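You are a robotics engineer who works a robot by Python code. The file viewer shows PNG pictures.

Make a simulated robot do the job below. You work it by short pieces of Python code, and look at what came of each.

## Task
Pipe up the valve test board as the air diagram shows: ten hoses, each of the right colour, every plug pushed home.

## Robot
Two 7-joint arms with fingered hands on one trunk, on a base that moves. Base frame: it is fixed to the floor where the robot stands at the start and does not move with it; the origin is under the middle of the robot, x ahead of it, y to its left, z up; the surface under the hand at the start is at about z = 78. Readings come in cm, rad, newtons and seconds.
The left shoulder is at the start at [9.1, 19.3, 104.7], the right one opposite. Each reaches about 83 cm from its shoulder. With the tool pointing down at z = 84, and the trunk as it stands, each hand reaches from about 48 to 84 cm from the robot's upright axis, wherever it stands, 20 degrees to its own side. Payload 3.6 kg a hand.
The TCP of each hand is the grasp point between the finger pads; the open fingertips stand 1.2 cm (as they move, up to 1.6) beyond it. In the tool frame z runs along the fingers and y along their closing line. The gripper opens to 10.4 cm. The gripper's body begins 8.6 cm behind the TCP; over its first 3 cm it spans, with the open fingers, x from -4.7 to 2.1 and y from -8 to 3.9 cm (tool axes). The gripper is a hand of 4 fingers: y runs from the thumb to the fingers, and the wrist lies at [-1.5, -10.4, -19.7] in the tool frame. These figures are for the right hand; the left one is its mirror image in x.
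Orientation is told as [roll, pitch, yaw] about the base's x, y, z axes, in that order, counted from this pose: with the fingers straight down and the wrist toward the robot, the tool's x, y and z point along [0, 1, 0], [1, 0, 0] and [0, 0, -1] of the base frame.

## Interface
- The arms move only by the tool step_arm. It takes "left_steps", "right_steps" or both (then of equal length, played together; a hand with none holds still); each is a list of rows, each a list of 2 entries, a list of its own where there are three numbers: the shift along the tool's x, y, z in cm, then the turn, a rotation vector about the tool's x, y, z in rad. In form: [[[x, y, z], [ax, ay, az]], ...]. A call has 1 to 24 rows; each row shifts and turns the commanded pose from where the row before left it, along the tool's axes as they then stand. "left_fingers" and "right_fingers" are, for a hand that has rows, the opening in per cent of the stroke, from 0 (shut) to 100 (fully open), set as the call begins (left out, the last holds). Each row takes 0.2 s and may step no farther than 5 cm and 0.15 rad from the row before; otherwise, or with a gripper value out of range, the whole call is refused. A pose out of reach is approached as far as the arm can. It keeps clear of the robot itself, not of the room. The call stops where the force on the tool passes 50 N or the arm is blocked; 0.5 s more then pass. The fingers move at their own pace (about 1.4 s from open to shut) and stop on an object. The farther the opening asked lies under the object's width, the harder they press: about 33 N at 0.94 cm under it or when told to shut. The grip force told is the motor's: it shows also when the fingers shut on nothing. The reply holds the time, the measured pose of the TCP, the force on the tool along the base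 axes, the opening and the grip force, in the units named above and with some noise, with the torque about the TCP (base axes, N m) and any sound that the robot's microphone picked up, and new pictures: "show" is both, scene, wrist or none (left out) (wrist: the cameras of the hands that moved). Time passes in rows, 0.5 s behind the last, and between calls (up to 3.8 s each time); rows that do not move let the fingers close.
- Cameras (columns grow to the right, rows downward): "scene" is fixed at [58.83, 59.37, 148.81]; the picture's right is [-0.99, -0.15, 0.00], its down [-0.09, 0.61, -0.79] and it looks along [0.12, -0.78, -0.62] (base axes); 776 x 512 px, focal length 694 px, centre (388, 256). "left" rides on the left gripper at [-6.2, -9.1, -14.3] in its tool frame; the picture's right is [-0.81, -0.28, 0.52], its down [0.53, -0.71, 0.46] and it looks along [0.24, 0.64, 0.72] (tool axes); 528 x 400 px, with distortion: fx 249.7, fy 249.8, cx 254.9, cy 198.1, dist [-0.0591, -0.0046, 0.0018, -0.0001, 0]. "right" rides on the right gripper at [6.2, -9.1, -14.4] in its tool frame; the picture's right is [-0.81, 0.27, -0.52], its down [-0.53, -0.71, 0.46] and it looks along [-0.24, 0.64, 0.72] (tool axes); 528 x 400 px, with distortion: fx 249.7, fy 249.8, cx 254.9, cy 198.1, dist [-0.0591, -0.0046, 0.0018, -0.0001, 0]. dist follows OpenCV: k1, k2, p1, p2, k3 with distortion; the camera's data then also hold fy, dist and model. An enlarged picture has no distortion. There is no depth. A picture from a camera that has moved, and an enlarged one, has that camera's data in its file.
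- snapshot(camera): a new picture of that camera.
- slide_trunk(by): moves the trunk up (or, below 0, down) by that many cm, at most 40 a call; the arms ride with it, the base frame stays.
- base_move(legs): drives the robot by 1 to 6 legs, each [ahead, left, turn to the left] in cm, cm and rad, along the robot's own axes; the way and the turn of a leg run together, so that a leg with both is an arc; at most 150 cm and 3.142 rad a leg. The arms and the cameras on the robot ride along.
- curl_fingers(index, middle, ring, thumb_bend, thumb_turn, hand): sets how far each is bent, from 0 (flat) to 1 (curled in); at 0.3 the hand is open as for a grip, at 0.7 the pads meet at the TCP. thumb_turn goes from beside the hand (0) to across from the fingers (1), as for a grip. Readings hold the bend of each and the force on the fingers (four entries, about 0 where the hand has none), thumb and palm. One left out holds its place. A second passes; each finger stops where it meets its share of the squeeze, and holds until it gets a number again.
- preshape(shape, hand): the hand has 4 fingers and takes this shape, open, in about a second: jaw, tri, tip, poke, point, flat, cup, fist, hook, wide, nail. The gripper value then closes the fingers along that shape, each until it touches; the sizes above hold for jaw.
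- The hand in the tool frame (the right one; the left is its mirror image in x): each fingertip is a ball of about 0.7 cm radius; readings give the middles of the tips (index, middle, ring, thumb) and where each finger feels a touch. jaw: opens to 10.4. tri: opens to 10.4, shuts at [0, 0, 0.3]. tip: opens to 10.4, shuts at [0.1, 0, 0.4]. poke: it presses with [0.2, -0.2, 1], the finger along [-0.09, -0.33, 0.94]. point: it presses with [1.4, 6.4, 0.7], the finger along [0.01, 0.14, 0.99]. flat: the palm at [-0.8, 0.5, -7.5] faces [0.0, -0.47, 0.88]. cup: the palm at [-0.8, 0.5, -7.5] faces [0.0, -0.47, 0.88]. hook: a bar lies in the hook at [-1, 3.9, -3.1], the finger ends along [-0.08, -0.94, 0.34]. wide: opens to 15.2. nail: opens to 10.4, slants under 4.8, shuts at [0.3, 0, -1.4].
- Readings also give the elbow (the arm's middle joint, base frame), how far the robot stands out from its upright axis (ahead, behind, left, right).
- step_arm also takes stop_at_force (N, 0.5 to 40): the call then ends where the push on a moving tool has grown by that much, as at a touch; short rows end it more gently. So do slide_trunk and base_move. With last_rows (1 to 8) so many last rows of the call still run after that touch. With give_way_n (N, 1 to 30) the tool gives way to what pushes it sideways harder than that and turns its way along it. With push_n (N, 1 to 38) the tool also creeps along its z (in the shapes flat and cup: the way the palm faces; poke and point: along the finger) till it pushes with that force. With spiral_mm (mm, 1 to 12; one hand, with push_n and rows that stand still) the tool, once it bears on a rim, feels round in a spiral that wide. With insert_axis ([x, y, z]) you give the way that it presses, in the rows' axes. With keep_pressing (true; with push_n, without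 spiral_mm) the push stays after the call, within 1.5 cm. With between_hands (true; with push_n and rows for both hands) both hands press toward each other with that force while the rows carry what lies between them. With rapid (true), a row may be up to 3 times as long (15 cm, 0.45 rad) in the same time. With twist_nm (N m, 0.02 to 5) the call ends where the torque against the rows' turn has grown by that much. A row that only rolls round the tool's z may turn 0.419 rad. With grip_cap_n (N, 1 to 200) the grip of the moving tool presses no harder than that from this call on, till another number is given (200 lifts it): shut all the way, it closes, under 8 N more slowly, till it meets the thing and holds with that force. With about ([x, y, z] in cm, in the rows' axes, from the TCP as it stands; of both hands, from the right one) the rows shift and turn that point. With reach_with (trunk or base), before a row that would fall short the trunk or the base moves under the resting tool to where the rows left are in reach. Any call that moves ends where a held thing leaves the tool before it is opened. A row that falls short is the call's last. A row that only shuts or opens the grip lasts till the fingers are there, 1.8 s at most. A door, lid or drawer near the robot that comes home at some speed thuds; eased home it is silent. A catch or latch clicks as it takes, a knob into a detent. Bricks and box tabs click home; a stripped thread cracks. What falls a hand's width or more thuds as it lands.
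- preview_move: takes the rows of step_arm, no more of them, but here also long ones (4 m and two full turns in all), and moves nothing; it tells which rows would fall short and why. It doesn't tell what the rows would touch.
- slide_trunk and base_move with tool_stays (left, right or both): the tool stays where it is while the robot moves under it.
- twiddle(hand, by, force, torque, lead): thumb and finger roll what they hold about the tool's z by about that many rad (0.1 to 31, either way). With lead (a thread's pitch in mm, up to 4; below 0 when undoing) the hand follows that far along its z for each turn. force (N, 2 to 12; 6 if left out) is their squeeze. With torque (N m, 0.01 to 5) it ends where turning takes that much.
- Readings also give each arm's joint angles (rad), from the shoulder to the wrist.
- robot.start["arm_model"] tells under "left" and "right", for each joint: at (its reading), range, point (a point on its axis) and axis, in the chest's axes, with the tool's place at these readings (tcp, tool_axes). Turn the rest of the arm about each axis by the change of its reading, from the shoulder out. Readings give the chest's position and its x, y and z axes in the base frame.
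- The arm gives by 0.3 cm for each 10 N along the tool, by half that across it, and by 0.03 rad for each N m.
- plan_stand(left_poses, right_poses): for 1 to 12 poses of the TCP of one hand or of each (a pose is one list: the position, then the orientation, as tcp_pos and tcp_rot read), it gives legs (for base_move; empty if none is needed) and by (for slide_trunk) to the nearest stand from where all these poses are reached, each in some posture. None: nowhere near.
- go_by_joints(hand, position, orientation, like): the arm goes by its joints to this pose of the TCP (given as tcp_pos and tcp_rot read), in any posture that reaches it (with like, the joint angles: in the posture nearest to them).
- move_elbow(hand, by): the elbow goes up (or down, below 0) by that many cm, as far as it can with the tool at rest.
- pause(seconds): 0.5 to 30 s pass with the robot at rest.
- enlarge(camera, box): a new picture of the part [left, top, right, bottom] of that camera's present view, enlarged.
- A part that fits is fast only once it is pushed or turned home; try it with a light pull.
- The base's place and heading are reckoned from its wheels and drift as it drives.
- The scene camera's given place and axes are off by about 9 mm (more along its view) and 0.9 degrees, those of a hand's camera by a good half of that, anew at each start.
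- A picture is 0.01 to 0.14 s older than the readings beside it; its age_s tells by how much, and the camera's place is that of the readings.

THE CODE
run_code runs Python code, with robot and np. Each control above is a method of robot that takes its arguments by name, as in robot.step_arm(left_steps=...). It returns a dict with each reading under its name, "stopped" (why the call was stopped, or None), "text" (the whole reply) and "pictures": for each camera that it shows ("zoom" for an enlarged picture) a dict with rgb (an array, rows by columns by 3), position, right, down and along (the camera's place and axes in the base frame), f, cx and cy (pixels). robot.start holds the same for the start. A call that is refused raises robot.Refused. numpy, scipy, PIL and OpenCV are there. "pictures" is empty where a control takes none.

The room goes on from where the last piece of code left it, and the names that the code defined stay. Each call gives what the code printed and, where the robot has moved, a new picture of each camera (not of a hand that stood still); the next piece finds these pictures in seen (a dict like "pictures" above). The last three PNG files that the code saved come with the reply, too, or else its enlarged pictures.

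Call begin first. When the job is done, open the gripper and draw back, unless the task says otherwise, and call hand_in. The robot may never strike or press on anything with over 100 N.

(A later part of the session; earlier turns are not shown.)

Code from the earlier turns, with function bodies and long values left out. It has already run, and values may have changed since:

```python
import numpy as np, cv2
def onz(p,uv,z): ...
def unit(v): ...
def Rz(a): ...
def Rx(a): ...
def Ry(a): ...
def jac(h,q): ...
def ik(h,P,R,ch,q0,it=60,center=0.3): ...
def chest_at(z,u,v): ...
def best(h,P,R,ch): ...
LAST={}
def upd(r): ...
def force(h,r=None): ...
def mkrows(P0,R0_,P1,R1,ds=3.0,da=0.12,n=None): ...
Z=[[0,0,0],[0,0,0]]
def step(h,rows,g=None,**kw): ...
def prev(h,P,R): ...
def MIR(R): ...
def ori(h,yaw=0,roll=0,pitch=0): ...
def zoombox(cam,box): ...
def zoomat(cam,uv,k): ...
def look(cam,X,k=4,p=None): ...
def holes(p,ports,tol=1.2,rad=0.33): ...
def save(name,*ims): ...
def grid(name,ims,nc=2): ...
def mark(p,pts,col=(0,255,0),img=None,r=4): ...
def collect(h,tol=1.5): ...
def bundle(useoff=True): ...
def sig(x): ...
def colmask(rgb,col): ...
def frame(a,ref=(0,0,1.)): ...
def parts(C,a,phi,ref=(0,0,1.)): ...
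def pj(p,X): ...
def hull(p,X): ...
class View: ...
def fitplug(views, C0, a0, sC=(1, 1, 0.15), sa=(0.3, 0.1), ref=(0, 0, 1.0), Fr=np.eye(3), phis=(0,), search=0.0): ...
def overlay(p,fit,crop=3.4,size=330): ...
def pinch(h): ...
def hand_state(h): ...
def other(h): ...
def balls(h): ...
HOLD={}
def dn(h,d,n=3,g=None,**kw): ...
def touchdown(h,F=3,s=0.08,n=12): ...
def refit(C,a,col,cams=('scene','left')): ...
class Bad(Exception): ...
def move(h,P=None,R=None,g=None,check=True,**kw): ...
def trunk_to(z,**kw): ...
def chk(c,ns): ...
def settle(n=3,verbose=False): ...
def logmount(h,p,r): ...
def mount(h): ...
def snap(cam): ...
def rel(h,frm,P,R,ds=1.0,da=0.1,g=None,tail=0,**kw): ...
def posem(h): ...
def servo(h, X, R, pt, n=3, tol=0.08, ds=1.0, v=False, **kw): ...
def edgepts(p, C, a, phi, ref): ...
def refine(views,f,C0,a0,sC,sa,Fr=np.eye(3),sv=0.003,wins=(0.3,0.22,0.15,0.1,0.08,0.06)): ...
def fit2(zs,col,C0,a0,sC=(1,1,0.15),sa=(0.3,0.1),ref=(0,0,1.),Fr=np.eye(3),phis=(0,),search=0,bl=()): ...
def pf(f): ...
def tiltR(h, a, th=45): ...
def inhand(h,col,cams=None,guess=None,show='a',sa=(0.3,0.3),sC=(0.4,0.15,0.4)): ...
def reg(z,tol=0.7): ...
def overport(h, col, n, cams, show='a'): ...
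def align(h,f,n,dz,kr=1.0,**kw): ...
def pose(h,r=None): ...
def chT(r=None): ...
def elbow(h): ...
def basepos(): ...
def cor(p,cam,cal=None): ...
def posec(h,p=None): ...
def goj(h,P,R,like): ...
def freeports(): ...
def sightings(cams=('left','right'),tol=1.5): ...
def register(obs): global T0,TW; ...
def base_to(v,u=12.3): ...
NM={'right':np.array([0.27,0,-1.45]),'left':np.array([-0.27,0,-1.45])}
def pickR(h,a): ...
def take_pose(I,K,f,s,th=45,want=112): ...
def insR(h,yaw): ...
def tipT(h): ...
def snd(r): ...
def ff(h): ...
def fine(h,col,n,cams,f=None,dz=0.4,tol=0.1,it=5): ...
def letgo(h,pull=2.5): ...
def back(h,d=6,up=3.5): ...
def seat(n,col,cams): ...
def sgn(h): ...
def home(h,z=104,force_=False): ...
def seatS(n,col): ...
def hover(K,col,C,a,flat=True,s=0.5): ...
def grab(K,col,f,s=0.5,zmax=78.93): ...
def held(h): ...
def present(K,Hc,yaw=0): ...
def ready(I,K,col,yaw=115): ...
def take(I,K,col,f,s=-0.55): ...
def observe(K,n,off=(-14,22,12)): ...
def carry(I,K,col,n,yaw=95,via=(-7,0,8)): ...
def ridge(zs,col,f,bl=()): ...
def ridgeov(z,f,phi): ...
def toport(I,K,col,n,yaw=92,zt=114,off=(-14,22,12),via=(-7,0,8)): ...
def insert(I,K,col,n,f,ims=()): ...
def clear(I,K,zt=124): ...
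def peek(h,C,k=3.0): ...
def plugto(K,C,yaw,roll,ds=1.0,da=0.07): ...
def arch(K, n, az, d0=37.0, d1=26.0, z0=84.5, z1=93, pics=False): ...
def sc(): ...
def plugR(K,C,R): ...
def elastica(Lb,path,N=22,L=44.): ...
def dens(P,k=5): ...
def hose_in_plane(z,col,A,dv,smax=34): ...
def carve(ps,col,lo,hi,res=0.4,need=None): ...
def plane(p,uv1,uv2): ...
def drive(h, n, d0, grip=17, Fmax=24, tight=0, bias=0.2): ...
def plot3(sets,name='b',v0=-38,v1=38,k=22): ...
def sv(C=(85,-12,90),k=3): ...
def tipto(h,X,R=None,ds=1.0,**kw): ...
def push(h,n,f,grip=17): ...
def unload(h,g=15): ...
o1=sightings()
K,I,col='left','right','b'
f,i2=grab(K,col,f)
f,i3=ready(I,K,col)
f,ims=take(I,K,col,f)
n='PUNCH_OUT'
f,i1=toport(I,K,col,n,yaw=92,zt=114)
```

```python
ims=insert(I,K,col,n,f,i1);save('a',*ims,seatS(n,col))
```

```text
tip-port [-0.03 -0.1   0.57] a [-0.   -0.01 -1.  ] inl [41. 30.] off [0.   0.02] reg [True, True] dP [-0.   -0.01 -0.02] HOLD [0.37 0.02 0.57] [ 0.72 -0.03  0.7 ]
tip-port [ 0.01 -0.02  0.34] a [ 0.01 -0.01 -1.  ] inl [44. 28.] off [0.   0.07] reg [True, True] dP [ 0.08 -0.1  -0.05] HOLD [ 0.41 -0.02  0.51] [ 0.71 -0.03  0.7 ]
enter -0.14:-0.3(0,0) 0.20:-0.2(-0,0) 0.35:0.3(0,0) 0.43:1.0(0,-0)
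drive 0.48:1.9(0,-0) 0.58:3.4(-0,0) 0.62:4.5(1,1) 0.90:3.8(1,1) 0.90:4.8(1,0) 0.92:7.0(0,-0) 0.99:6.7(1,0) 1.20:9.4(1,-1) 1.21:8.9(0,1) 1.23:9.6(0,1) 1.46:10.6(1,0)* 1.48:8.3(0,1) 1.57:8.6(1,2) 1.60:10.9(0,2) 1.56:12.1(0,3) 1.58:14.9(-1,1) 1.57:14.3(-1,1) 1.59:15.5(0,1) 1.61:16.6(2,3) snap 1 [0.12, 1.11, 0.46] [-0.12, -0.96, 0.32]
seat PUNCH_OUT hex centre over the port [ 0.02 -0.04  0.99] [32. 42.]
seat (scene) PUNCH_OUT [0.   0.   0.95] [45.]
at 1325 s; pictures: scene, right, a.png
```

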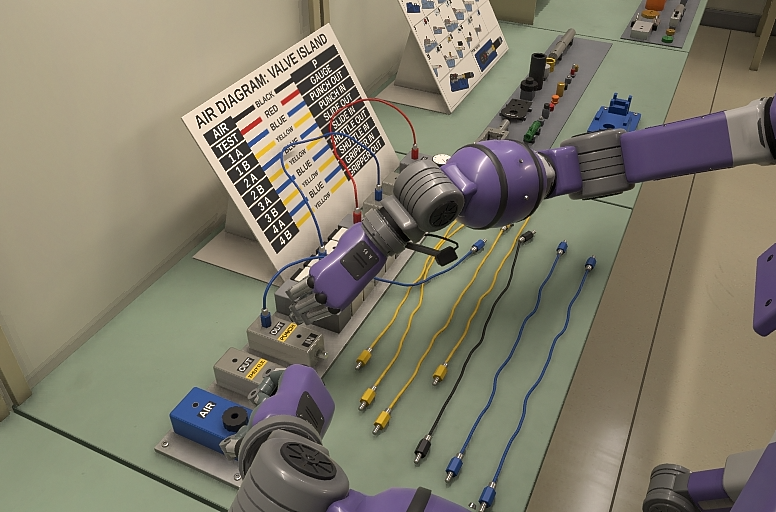

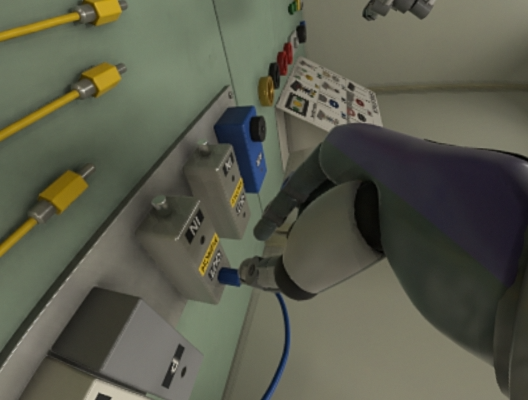

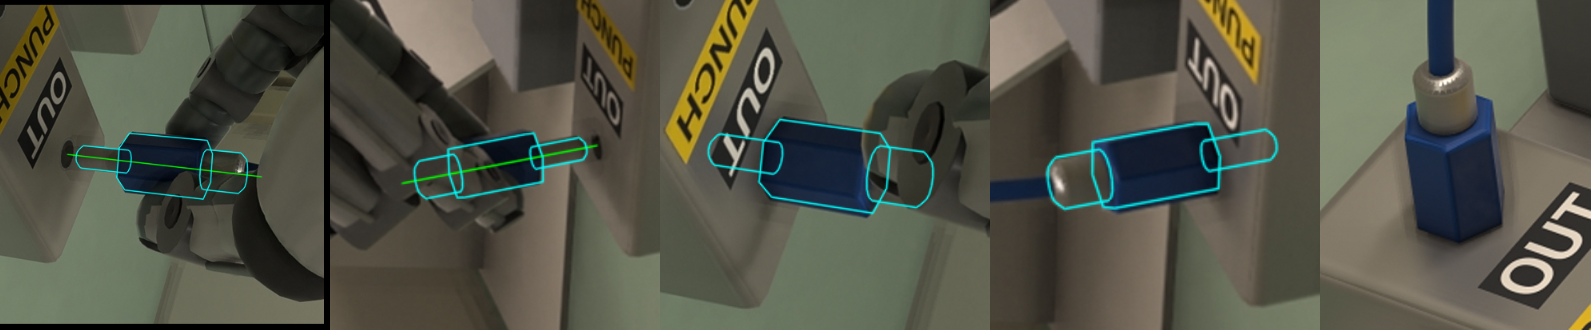

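```python
clear(I,K,122)
def findS(uv,col,a=(0,-1,0)):
    S=snap('scene');C=onz(S,uv,78.6);z=look('scene',C,10)
    f=fit2([z],col,C,a,sC=(1,1,.03),sa=(.6,.03),search=0.8);print('scene',pf(f));return f,overlay(z,f,crop=4.5)
K,I='right','left'
g,im=findS((478,245),col)
f,i1=hover(K,col,g['C'],g['a']);save('a',im,*i1)
```

```text
trunk [16.97, -2.16, 122.03] None
scene C [ 64.07 -17.5   78.6 ] a [-0.16 -0.99 -0.  ] phi -0.03 inl [9.] off [0.]
right at [ 63.73 -19.42  80.23] err 0.13 0.004 F [ 0.04  0.22 -0.2 ] elb [ 30.78 -37.45 101.11] q [ 0.84  0.81 -0.77  1.86  0.33 -1.21  1.  ]
plug C [ 64.79 -17.13  78.6 ] a [-0.26 -0.97  0.  ] phi -0.07 inl [54.] off [0.]
at 1345 s; pictures: scene, right, left, a.png
```

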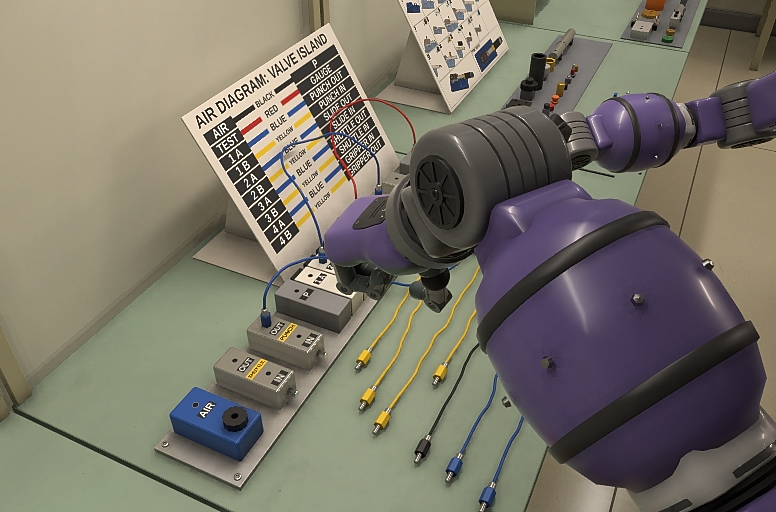

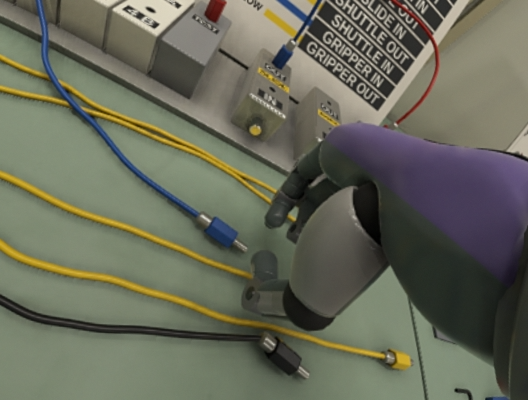

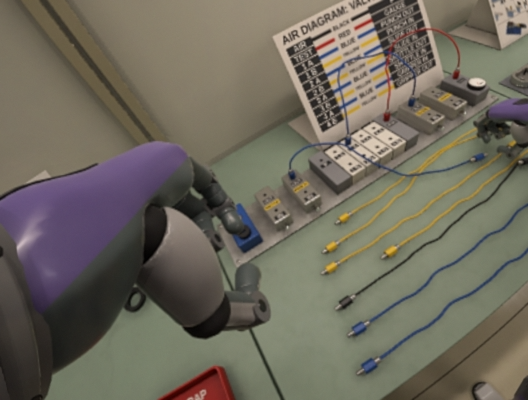

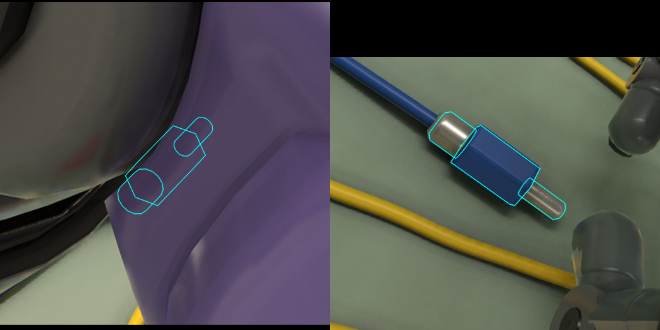

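```python
def prep(I,v):
    if LAST[I+'_shape']!='tip': upd(robot.preshape(shape='tip',hand=I))
    step(I,[Z],g=20);move(I,[57,v+sgn(I)*20,107],ori(I,70,-25,0),quiet=True)
prep(I,0)
f,i2=grab(K,col,f)
present(K,(62,-1,96))
f,i3=ready(I,K,col)
save('a',*i2,*i3);save('b',look(I,f['C'],2.5),look('scene',f['C'],5))
```

```text
down [-0.01  0.13  0.21] closed [-0.04  0.21  0.37] z 78.97 (5.6, 6.0) None
Traceback (most recent call last):
  File "code131", line 5, in <module>
    f,i2=grab(K,col,f)
         ~~~~^^^^^^^^^
Bad: poor grip
at 1361 s; pictures: scene, right, left, a.png
```

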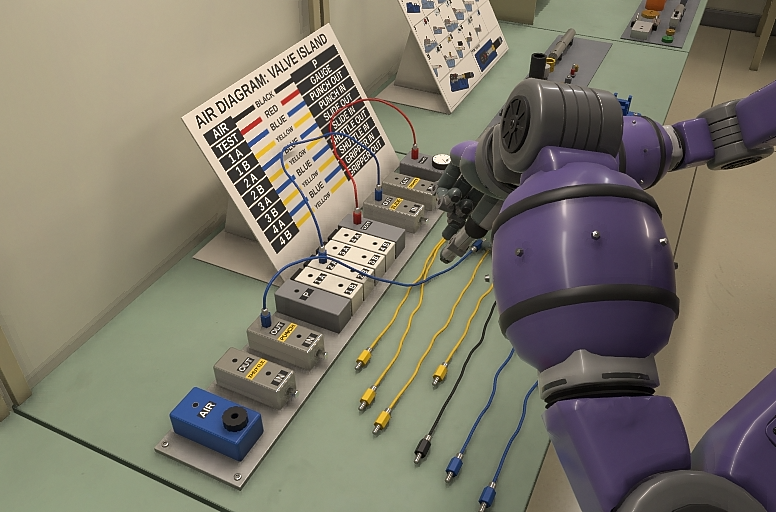

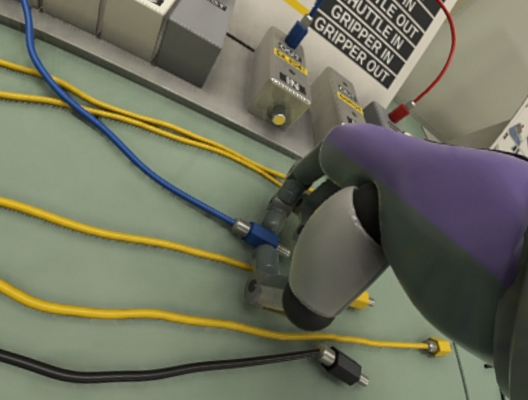

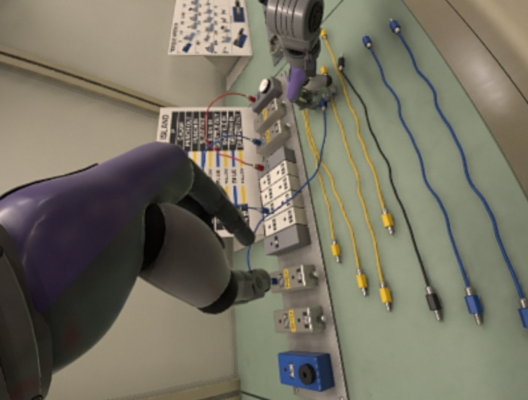

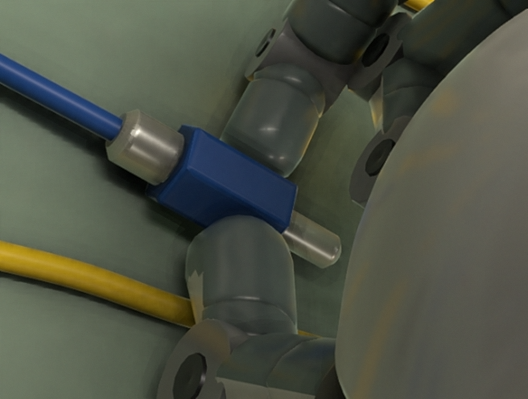

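```python
print(pinch(K),LAST['right_fingertips'])
dn(K,(0,0,0.5),0);dn(K,(0,0,0.7),2);upd(robot.pause(seconds=5));print('held',ff(K),LAST[K+'_fingertips'][0],LAST[K+'_fingertips'][3])
held(K)
HOLD[K]=(NM[K]+[-sgn(K)*0.5,-0.1,0.3],np.array([sgn(K)*1.,0,0]))
f,i2=inhand(K,col,[K],show='a',sa=(.15,.1),sC=(.3,.1,.3))
```

```text
[ 64.62 -17.4   78.97] [[0.38, 1.07, -1.28], [-0.97, -0.33, -5.71], [-2.44, -0.52, -6.41], [0.29, -1.34, -1.5]]
held (4.9, 4.5) [0.38, 1.03, -1.28] [0.27, -1.36, -1.48]
inhand C [ 0.68 -0.11 -1.05] a [-1.    0.04 -0.06] theta -93.6 tip [-1.61 -0.03 -1.2 ] phi -0.49 [43.] [0.]
at 1367 s; pictures: scene, right, a.png
```

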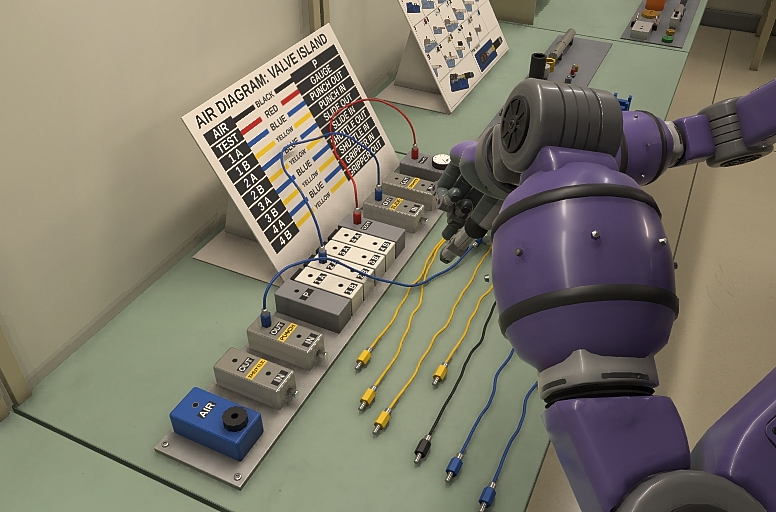

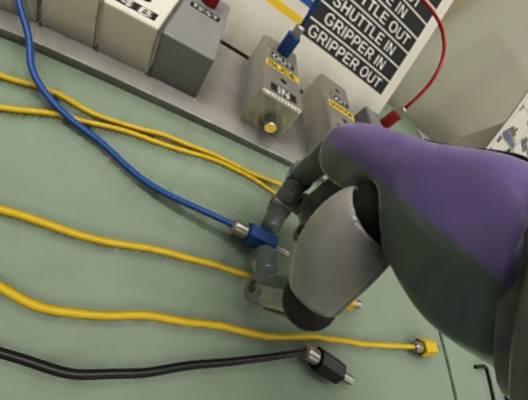

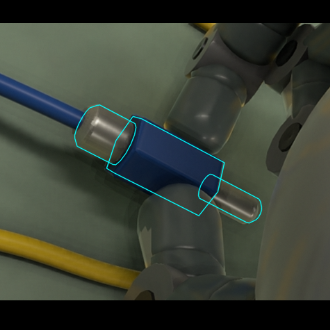

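```python
present(K,(62,-1,96))
f,i3=ready(I,K,col)
save('a',*i3);save('b',look(I,f['C'],2.5),look('scene',f['C'],5))
```

```text
right at [62.24 -0.04 95.41] err 0.18 0.007 F [-0.31  0.32  0.4 ] elb [ 24.47 -29.61  93.4 ] q [ 0.52  0.46 -0.32  1.74  1.89 -0.56  0.18]
left at [ 58.01   0.8  103.5 ] err 0.28 0.006 F [-0.38  1.24 -0.2 ] elb [ 39.61  38.89 105.21] q [ 1.27  0.62 -0.83  2.17  1.23 -1.11 -1.06]
inhand C [ 0.67 -0.15 -0.95] a [-1.    0.06 -0.04] theta -92.0 tip [-1.63 -0.   -1.03] phi -0.45 [40. 47.] [0.   0.06]
at 1377 s; pictures: scene, right, left, a.png, b.png
```

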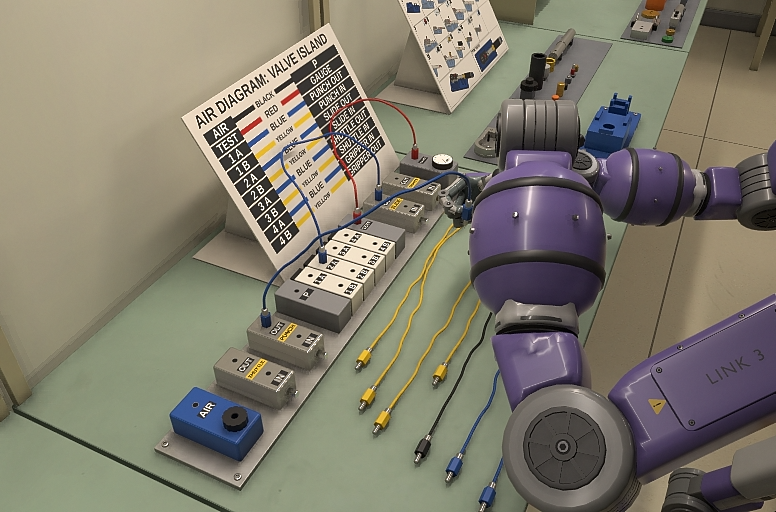

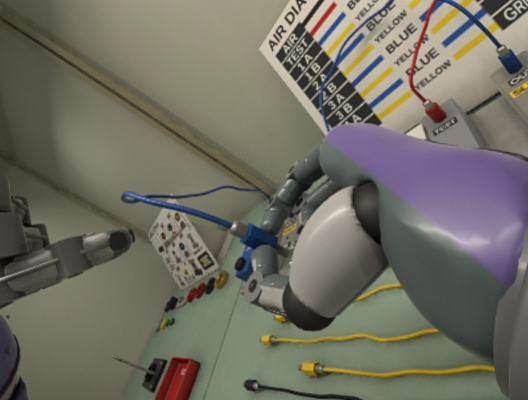

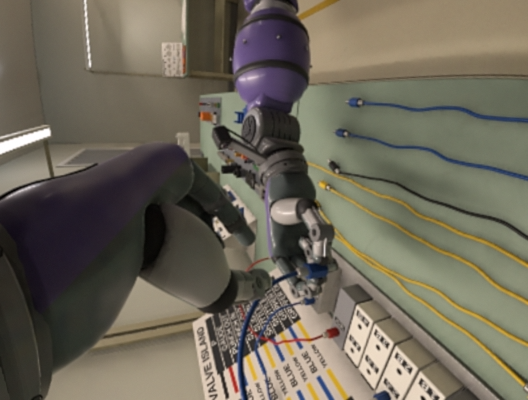

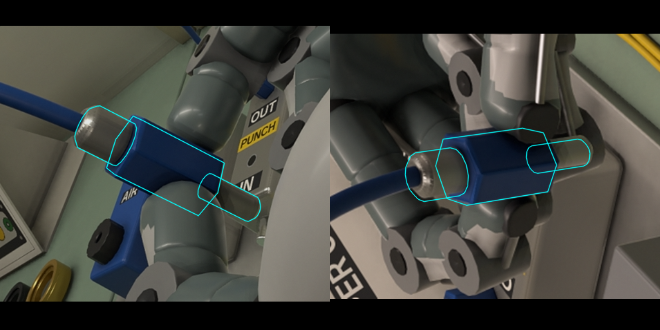

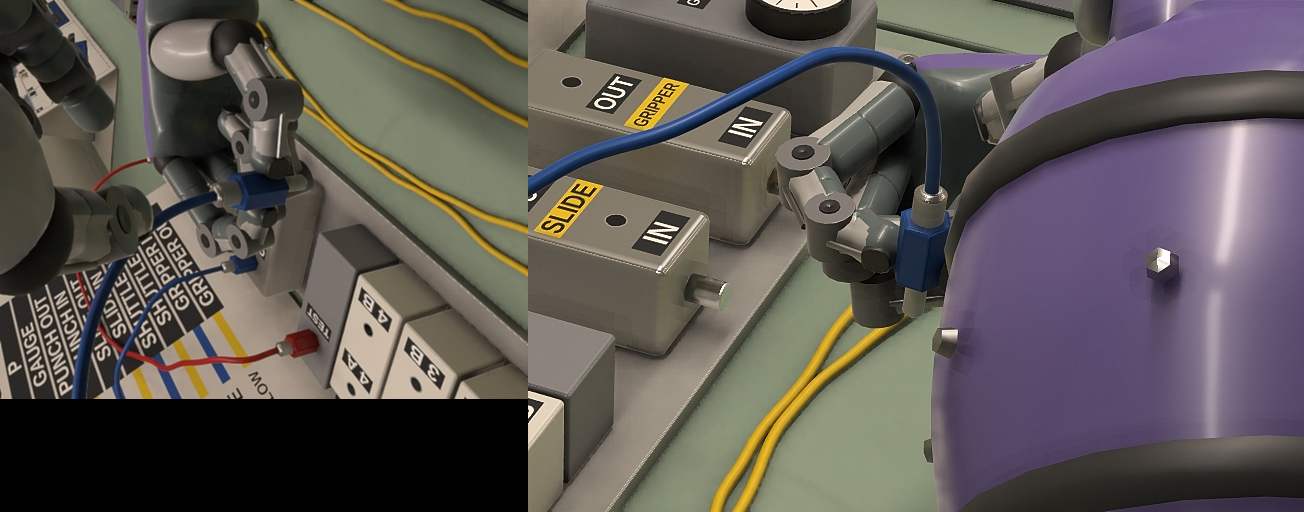

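```python
f,ims=take(I,K,col,f);save('b',*ims[2:])
n='1A'
f,i1=toport(I,K,col,n,yaw=88,zt=114);save('a',*i1)
```

```text
take angle 94
offset in tool [ 0.06 -0.04 -0.07] a [-0.7   0.    0.71] [44.  7.]
closed (6.0, 6.6) [-0.07, 0.91, 0.5] [-0.02, -1.37, 0.3] K (5.0, 4.5)
inhand C [-0.39 -0.05  0.66] a [-0.72 -0.05  0.69] theta 46.4 tip [-2.05 -0.17  2.24] phi 0.04 [44. 29.] [0.   0.06]
right at [ 69.69 -16.01  94.8 ] err 0.32 0.007 F [-0.76  0.08 -0.1 ] elb [ 30.01 -40.   103.68] q [ 0.84  0.91 -0.47  1.79  1.57 -0.76 -1.81]
trunk [18.82, -2.89, 113.69] None
left at [83.03  5.91 89.17] err 0.28 0.004 F [-0.59  0.24 -0.1 ] elb [45.76 31.65 96.9 ] q [ 1.49  0.36 -0.81  1.35  1.03 -0.85 -1.21]
tip-port [0.17 0.3  1.32] a [ 0.01  0.03 -1.  ] inl [43. 30.] off [0.   0.01] reg [True, True] dP [-0.   -0.1   0.22] HOLD [-0.32 -0.13  0.65] [-0.72 -0.08  0.69]
at 1405 s; pictures: scene, right, left, b.png, a.png
```

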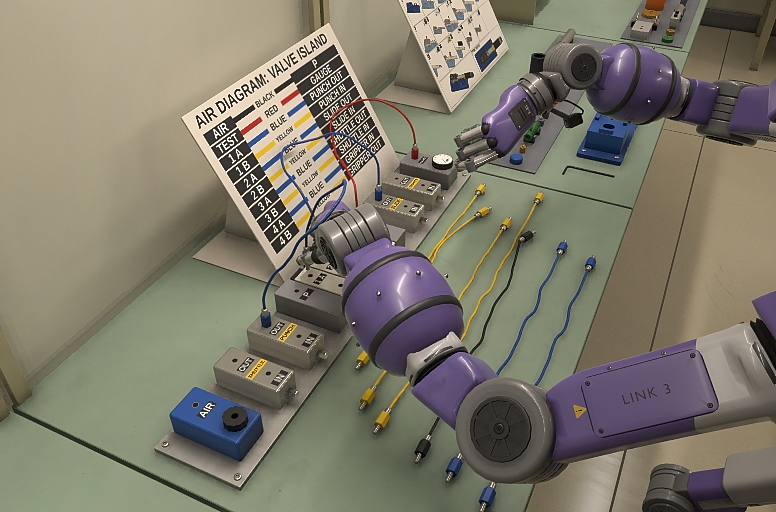

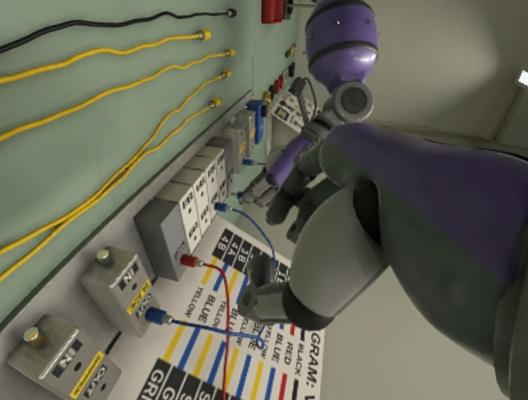

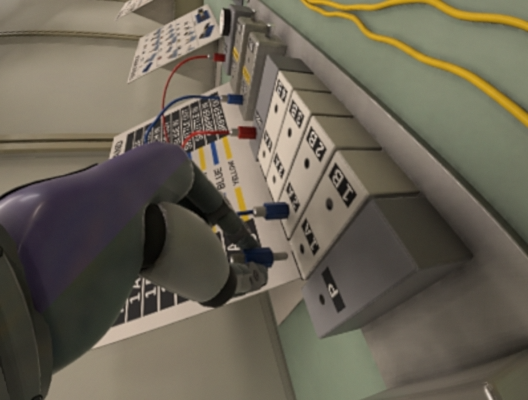

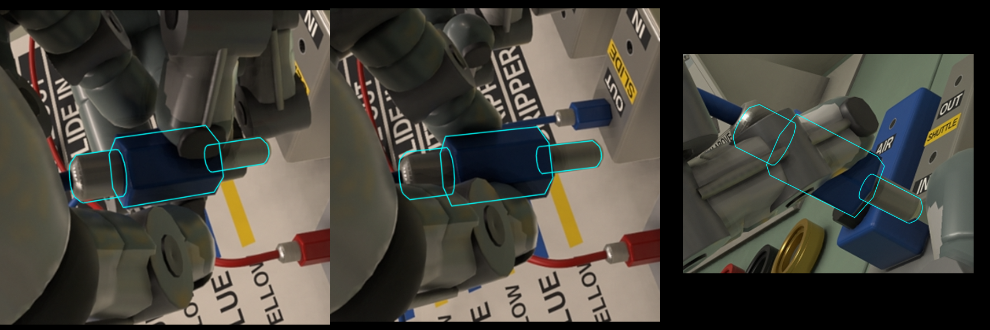

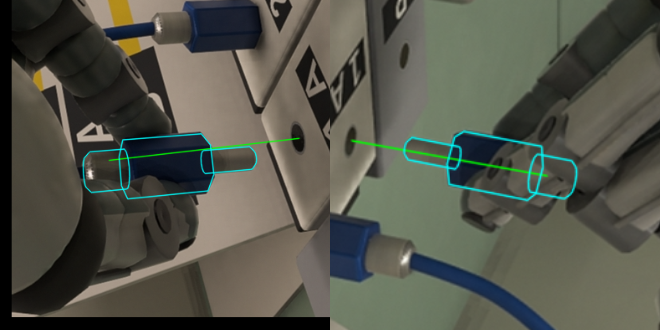

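```python
ims=insert(I,K,col,n,f,i1);save('a',*ims,seatS(n,col))
```

```text
tip-port [0.02 0.08 0.32] a [ 0.01  0.03 -1.  ] inl [41. 27.] off [0.   0.07] reg [True, True] dP [-0.03 -0.06  0.07] HOLD [-0.28 -0.09  0.73] [-0.72 -0.07  0.69]
enter -0.23:-0.5(0,0) -0.20:0.3(0,0) 0.00:0.1(-0,0) 0.19:0.9(-0,-1) 0.12:1.8(0,0) 0.38:3.2(-0,-1) 0.46:3.4(-0,-1)
drive 0.61:3.2(0,1) 0.62:4.3(-0,1) 0.81:5.8(1,-0) 0.84:7.6(2,0) 0.86:8.6(1,2) 0.64:9.6(0,0) 0.67:11.2(1,0) 0.68:11.3(1,1) 0.83:12.4(0,1) 0.86:14.1(-0,1) 1.10:14.4(0,2) 1.08:15.6(-0,3) 1.50:12.6(-1,4)* 1.53:14.3(0,2) 1.48:16.1(-1,2) 1.56:17.6(2,2) snap 1 [-0.12, 1.03, 0.49] [0.48, -1.07, 0.21]
seat 1A hex centre over the port [-0.01 -0.02  1.03] [28. 48.]
seat (scene) 1A [-0.01 -0.01  0.98] [44.]
at 1431 s; pictures: scene, left, a.png
```

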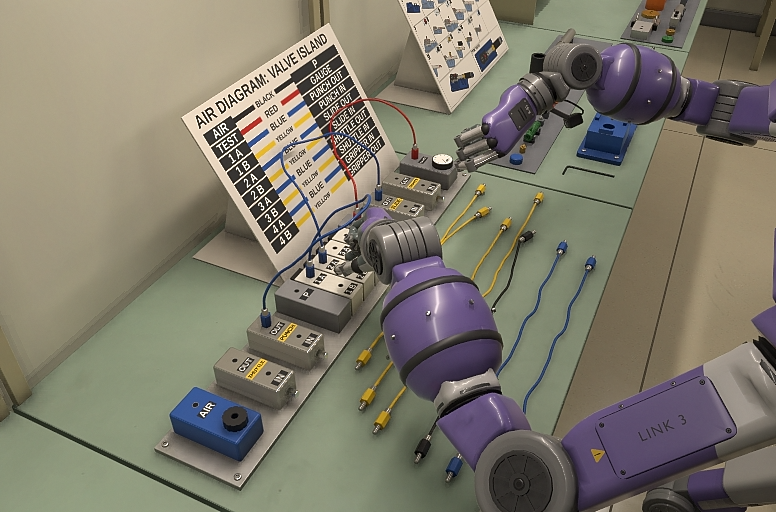

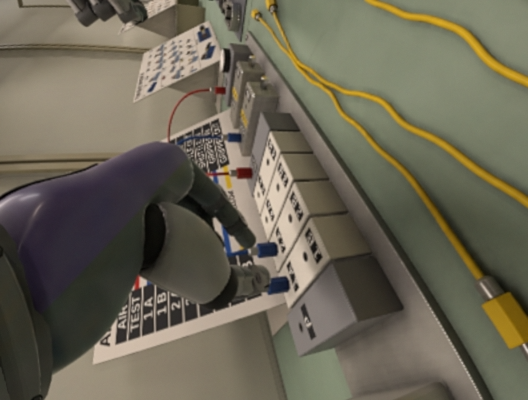

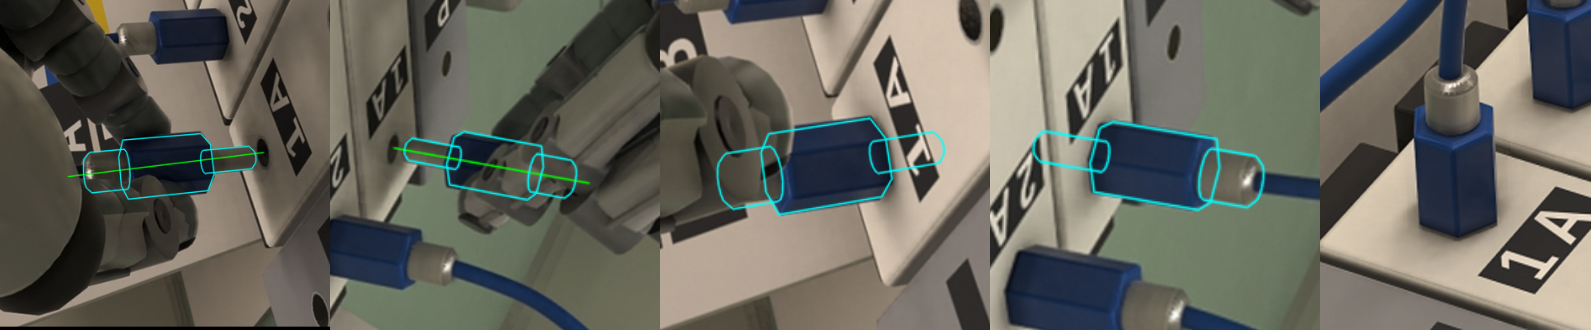

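```python
print(pose(I)[0]);save('a',look('scene',[80,7,90],4),look(K,[80,7,92],1.6),snap(I))
```

```text
[77.18  6.02 87.35]
at 1431 s; pictures: a.png
```

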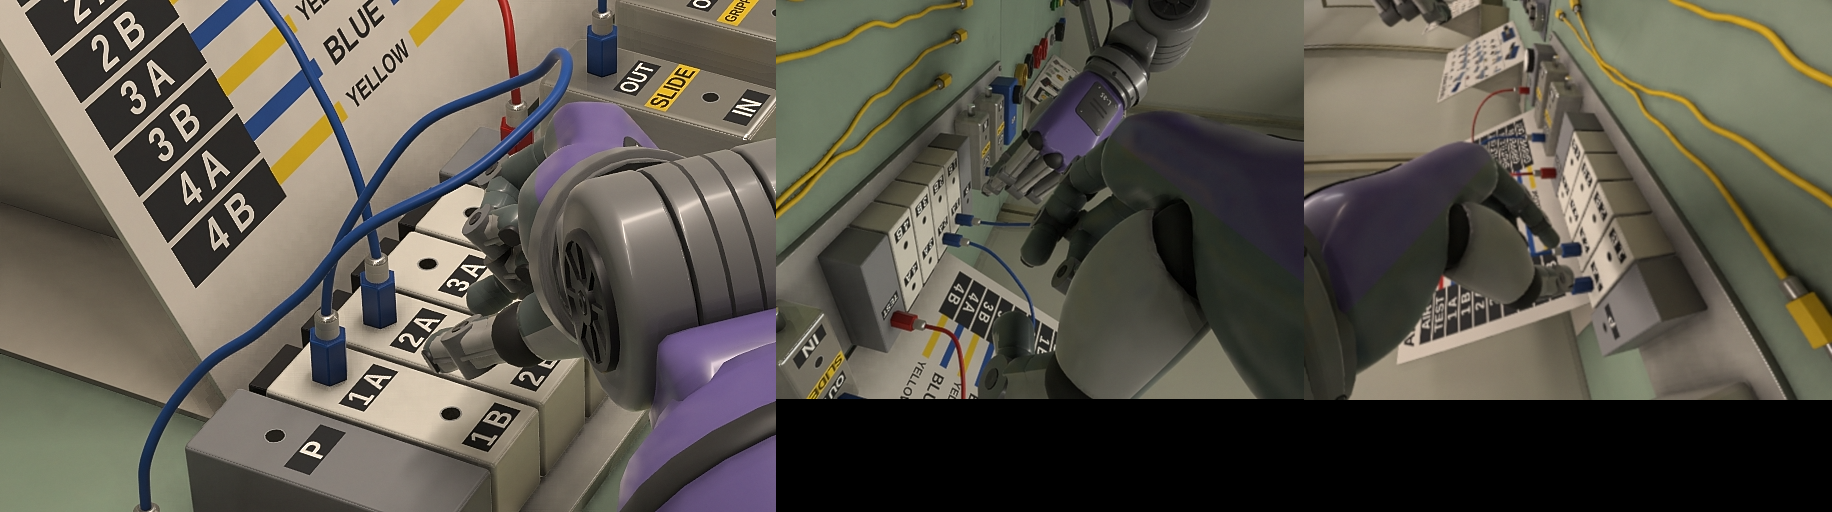

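```python
P,R=pose(I);move(I,P+[-11,1,2],R,ds=1.0,quiet=True)
move(I,[66,22,98],ori(I,25,10,-10),quiet=True)
P,R=pose(K);move(K,[66,-14,100],ori(K,25,10,-10),quiet=True)
ps=[look('scene',[82,5,86],3),snap(I),snap(K)]
pts=carve(ps,'b',(68,-10,82.4),(92,22,103),0.3)
plot3({'b':pts},'b',-15,25);save('a',*ps)
```

```text
at 1440 s; pictures: scene, right, left, b.png, a.png
```

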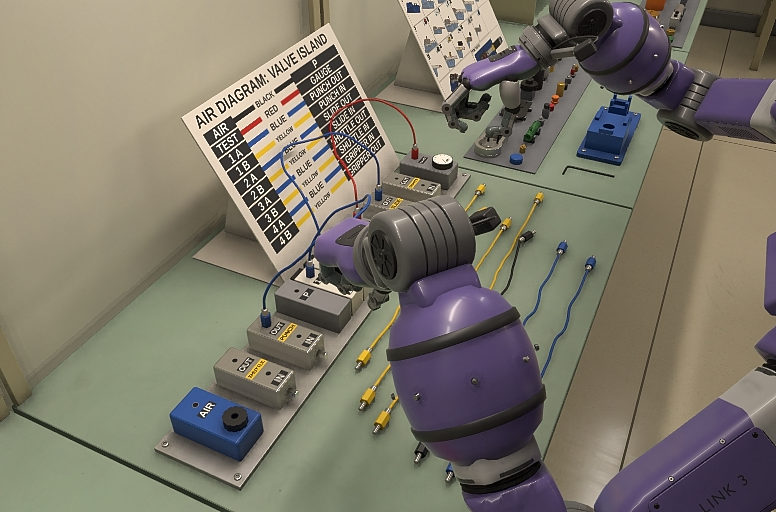

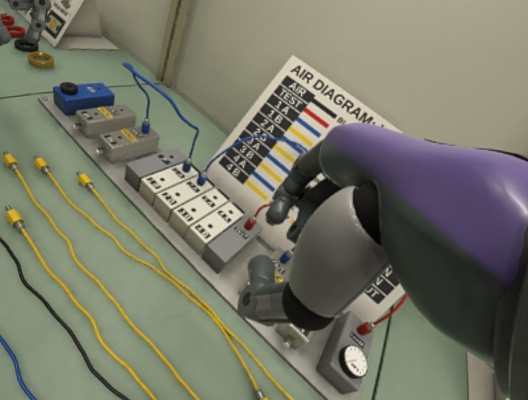

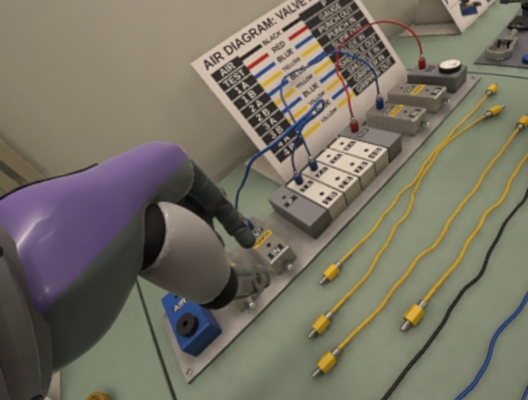

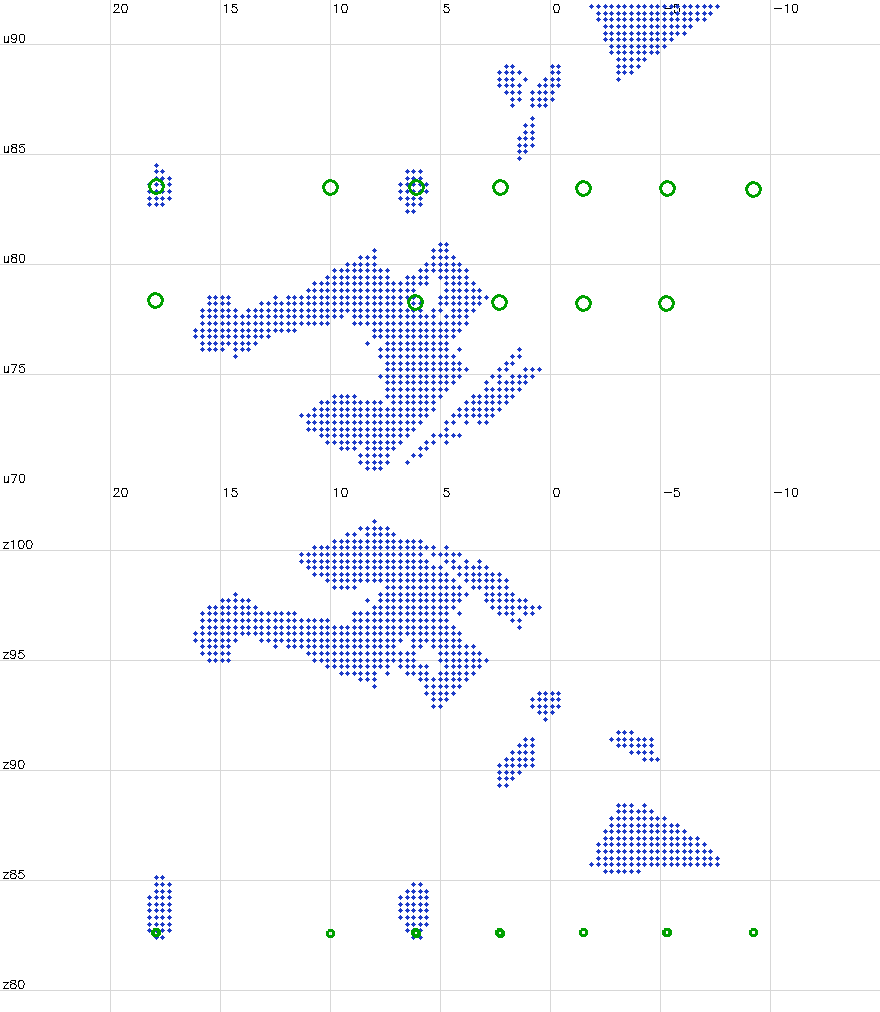

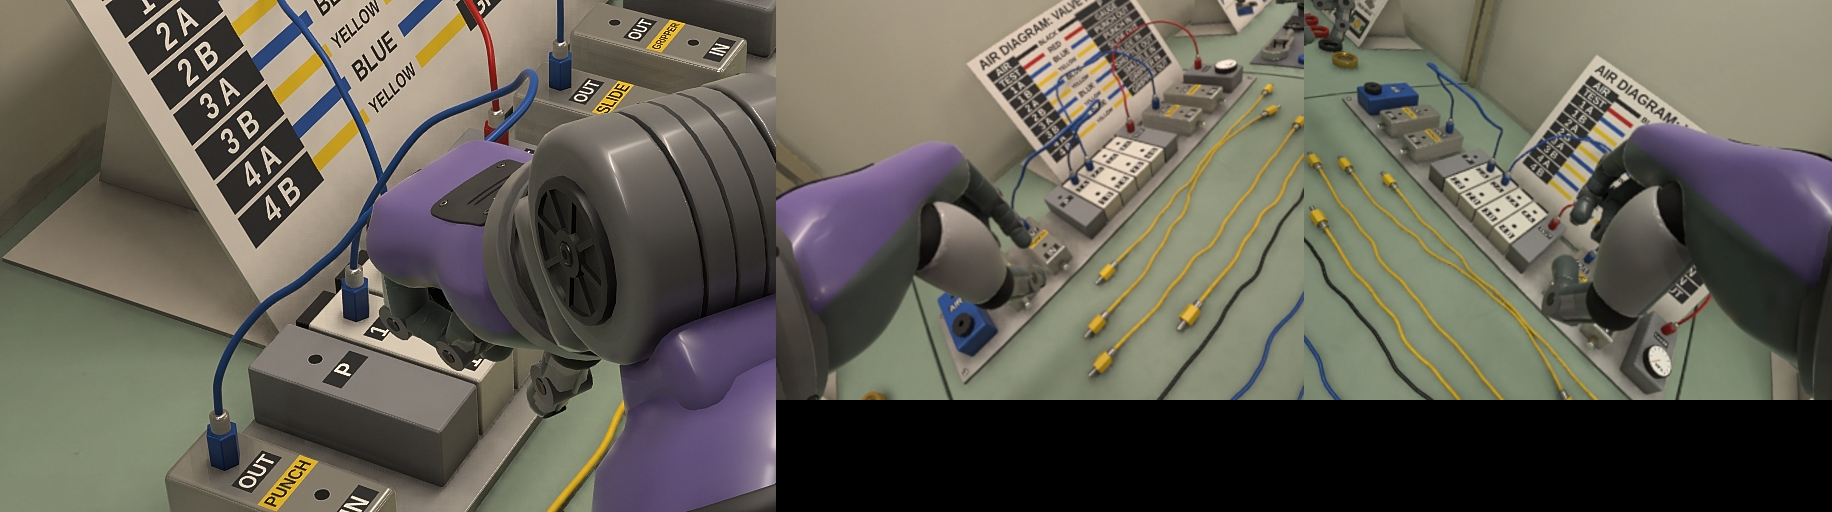

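```python
R=ori(I,0,0,-12)
move(I,[62,7,94.5],R,quiet=True);ims=[]
for X in ([74,7,95],[82,7.5,96],[89,8.5,95]):
    move(I,X,R,ds=1.0,stop_at_force=2.5,quiet=True);print(LAST['stopped']);ims+=[sv((84,8,92)),look(K,[84,8,94],1.5)['rgb']]
    if LAST['stopped']: break
grid('a',ims,2)
```

```text
None
None
None
at 1454 s; pictures: scene, left, a.png
```

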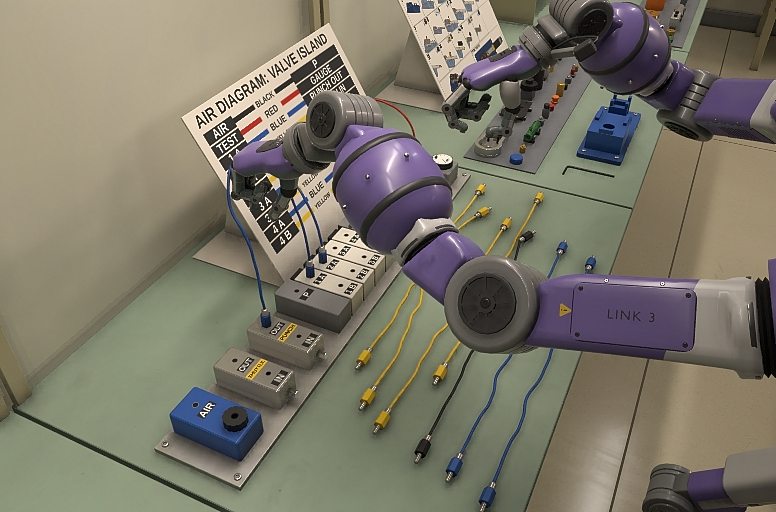

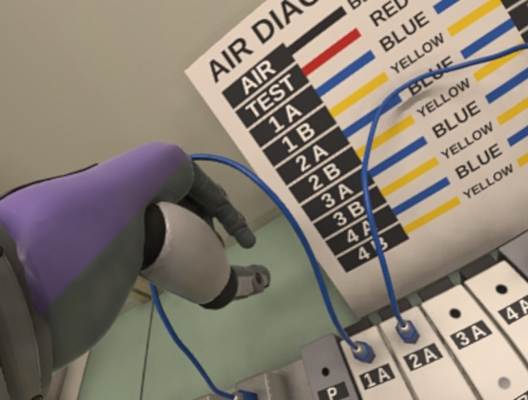

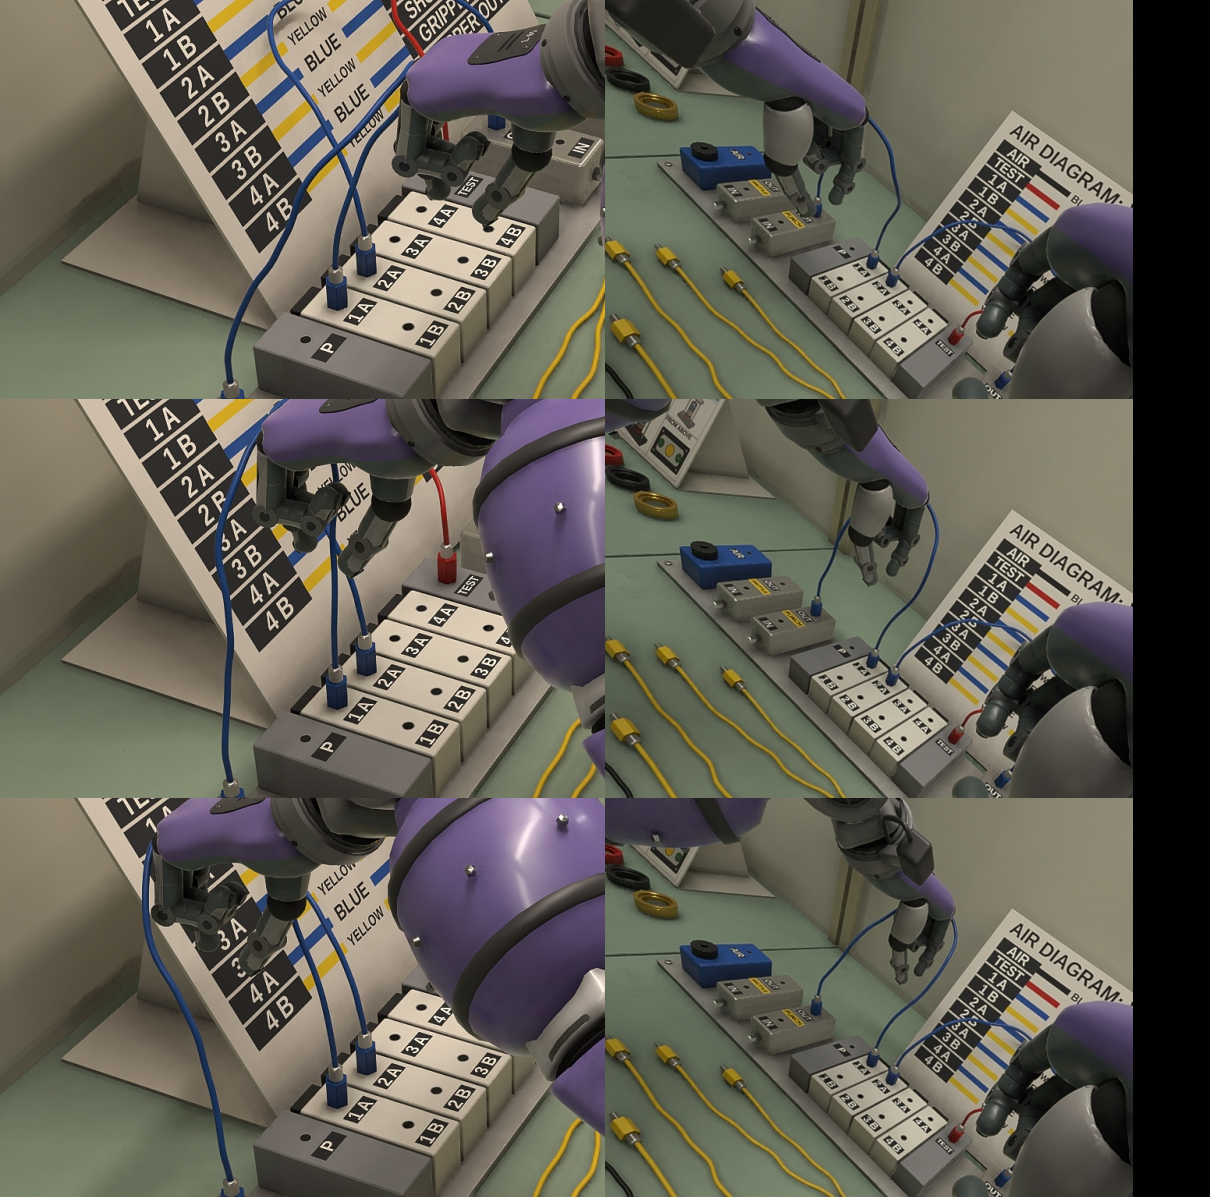

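```python
move(I,[93,11,93.5],R,ds=1.0,stop_at_force=2.5,quiet=True);print(LAST['stopped'])
move(I,[80,11,95],R,ds=1.5,quiet=True);move(I,[66,14,98],R,quiet=True)
save('a',sv((84,8,92)),look(K,[84,8,94],1.5),snap(I))
```

```text
None
at 1460 s; pictures: scene, left, a.png
```

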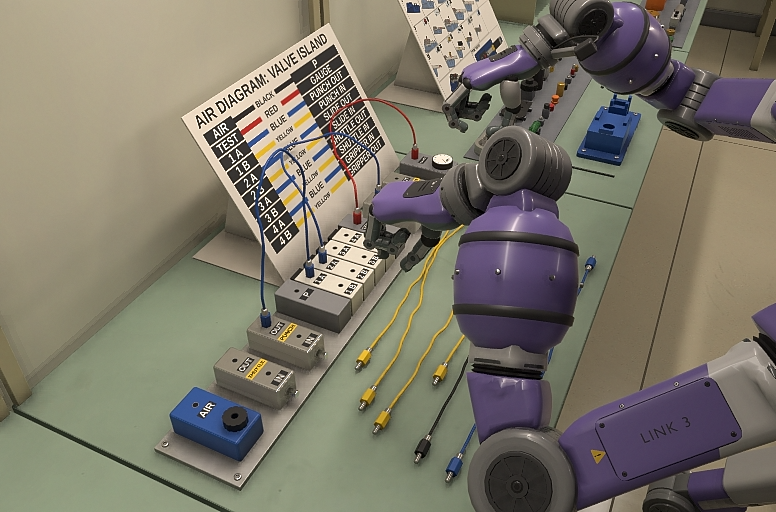

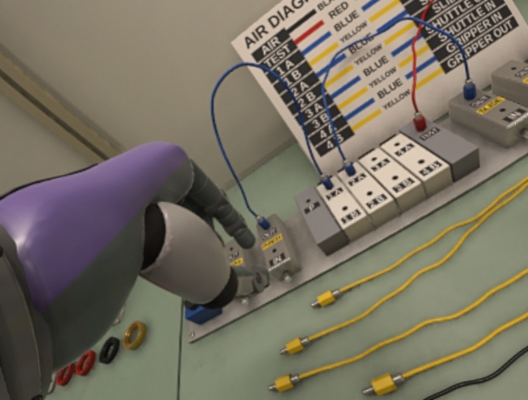

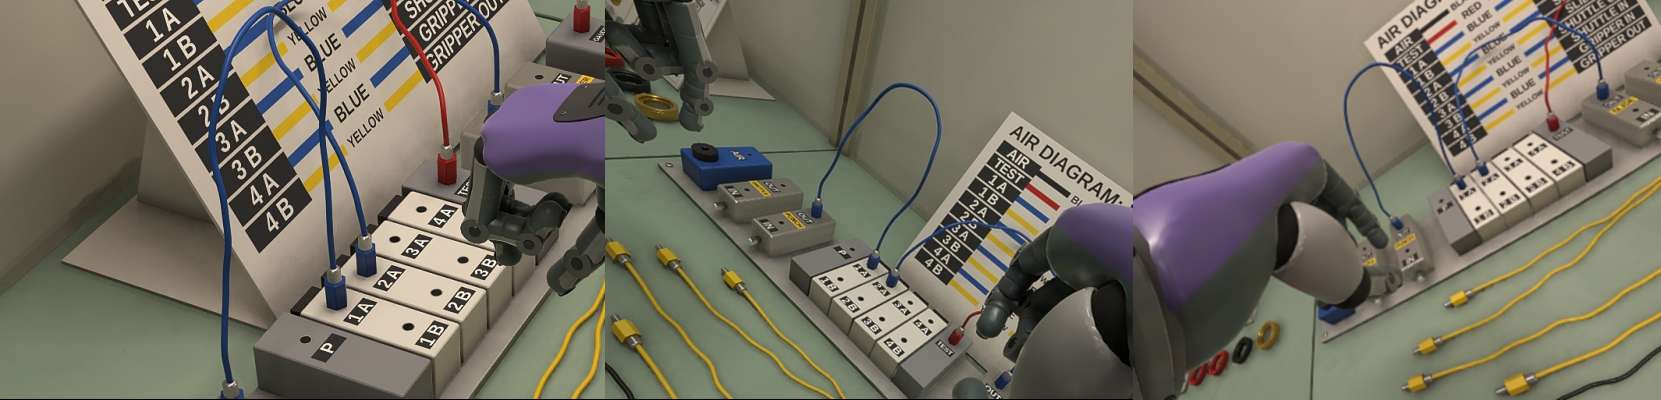

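```python
move('left',[60,26,100],ori('left',10,10,0),quiet=True)
trunk_to(123,tool_stays='both')
K,I,col='left','right','k'
prep(I,11)
f,i1=hover(K,col,[57.2,25.6,78.6],[0,1,0]);save('a',*i1)
```

```text
trunk [16.55, -2.18, 122.88] None
left at [57.2  27.52 80.31] err 0.06 0.006 F [0.05 0.54 0.5 ] elb [21.67 43.34 99.85] q [ 0.46  0.79 -0.43  2.03  0.35 -1.14  0.67]
plug C [56.93 24.84 78.6 ] a [-0.02  1.    0.  ] phi 0.00 inl [51.] off [0.]
at 1474 s; pictures: scene, right, left, a.png
```

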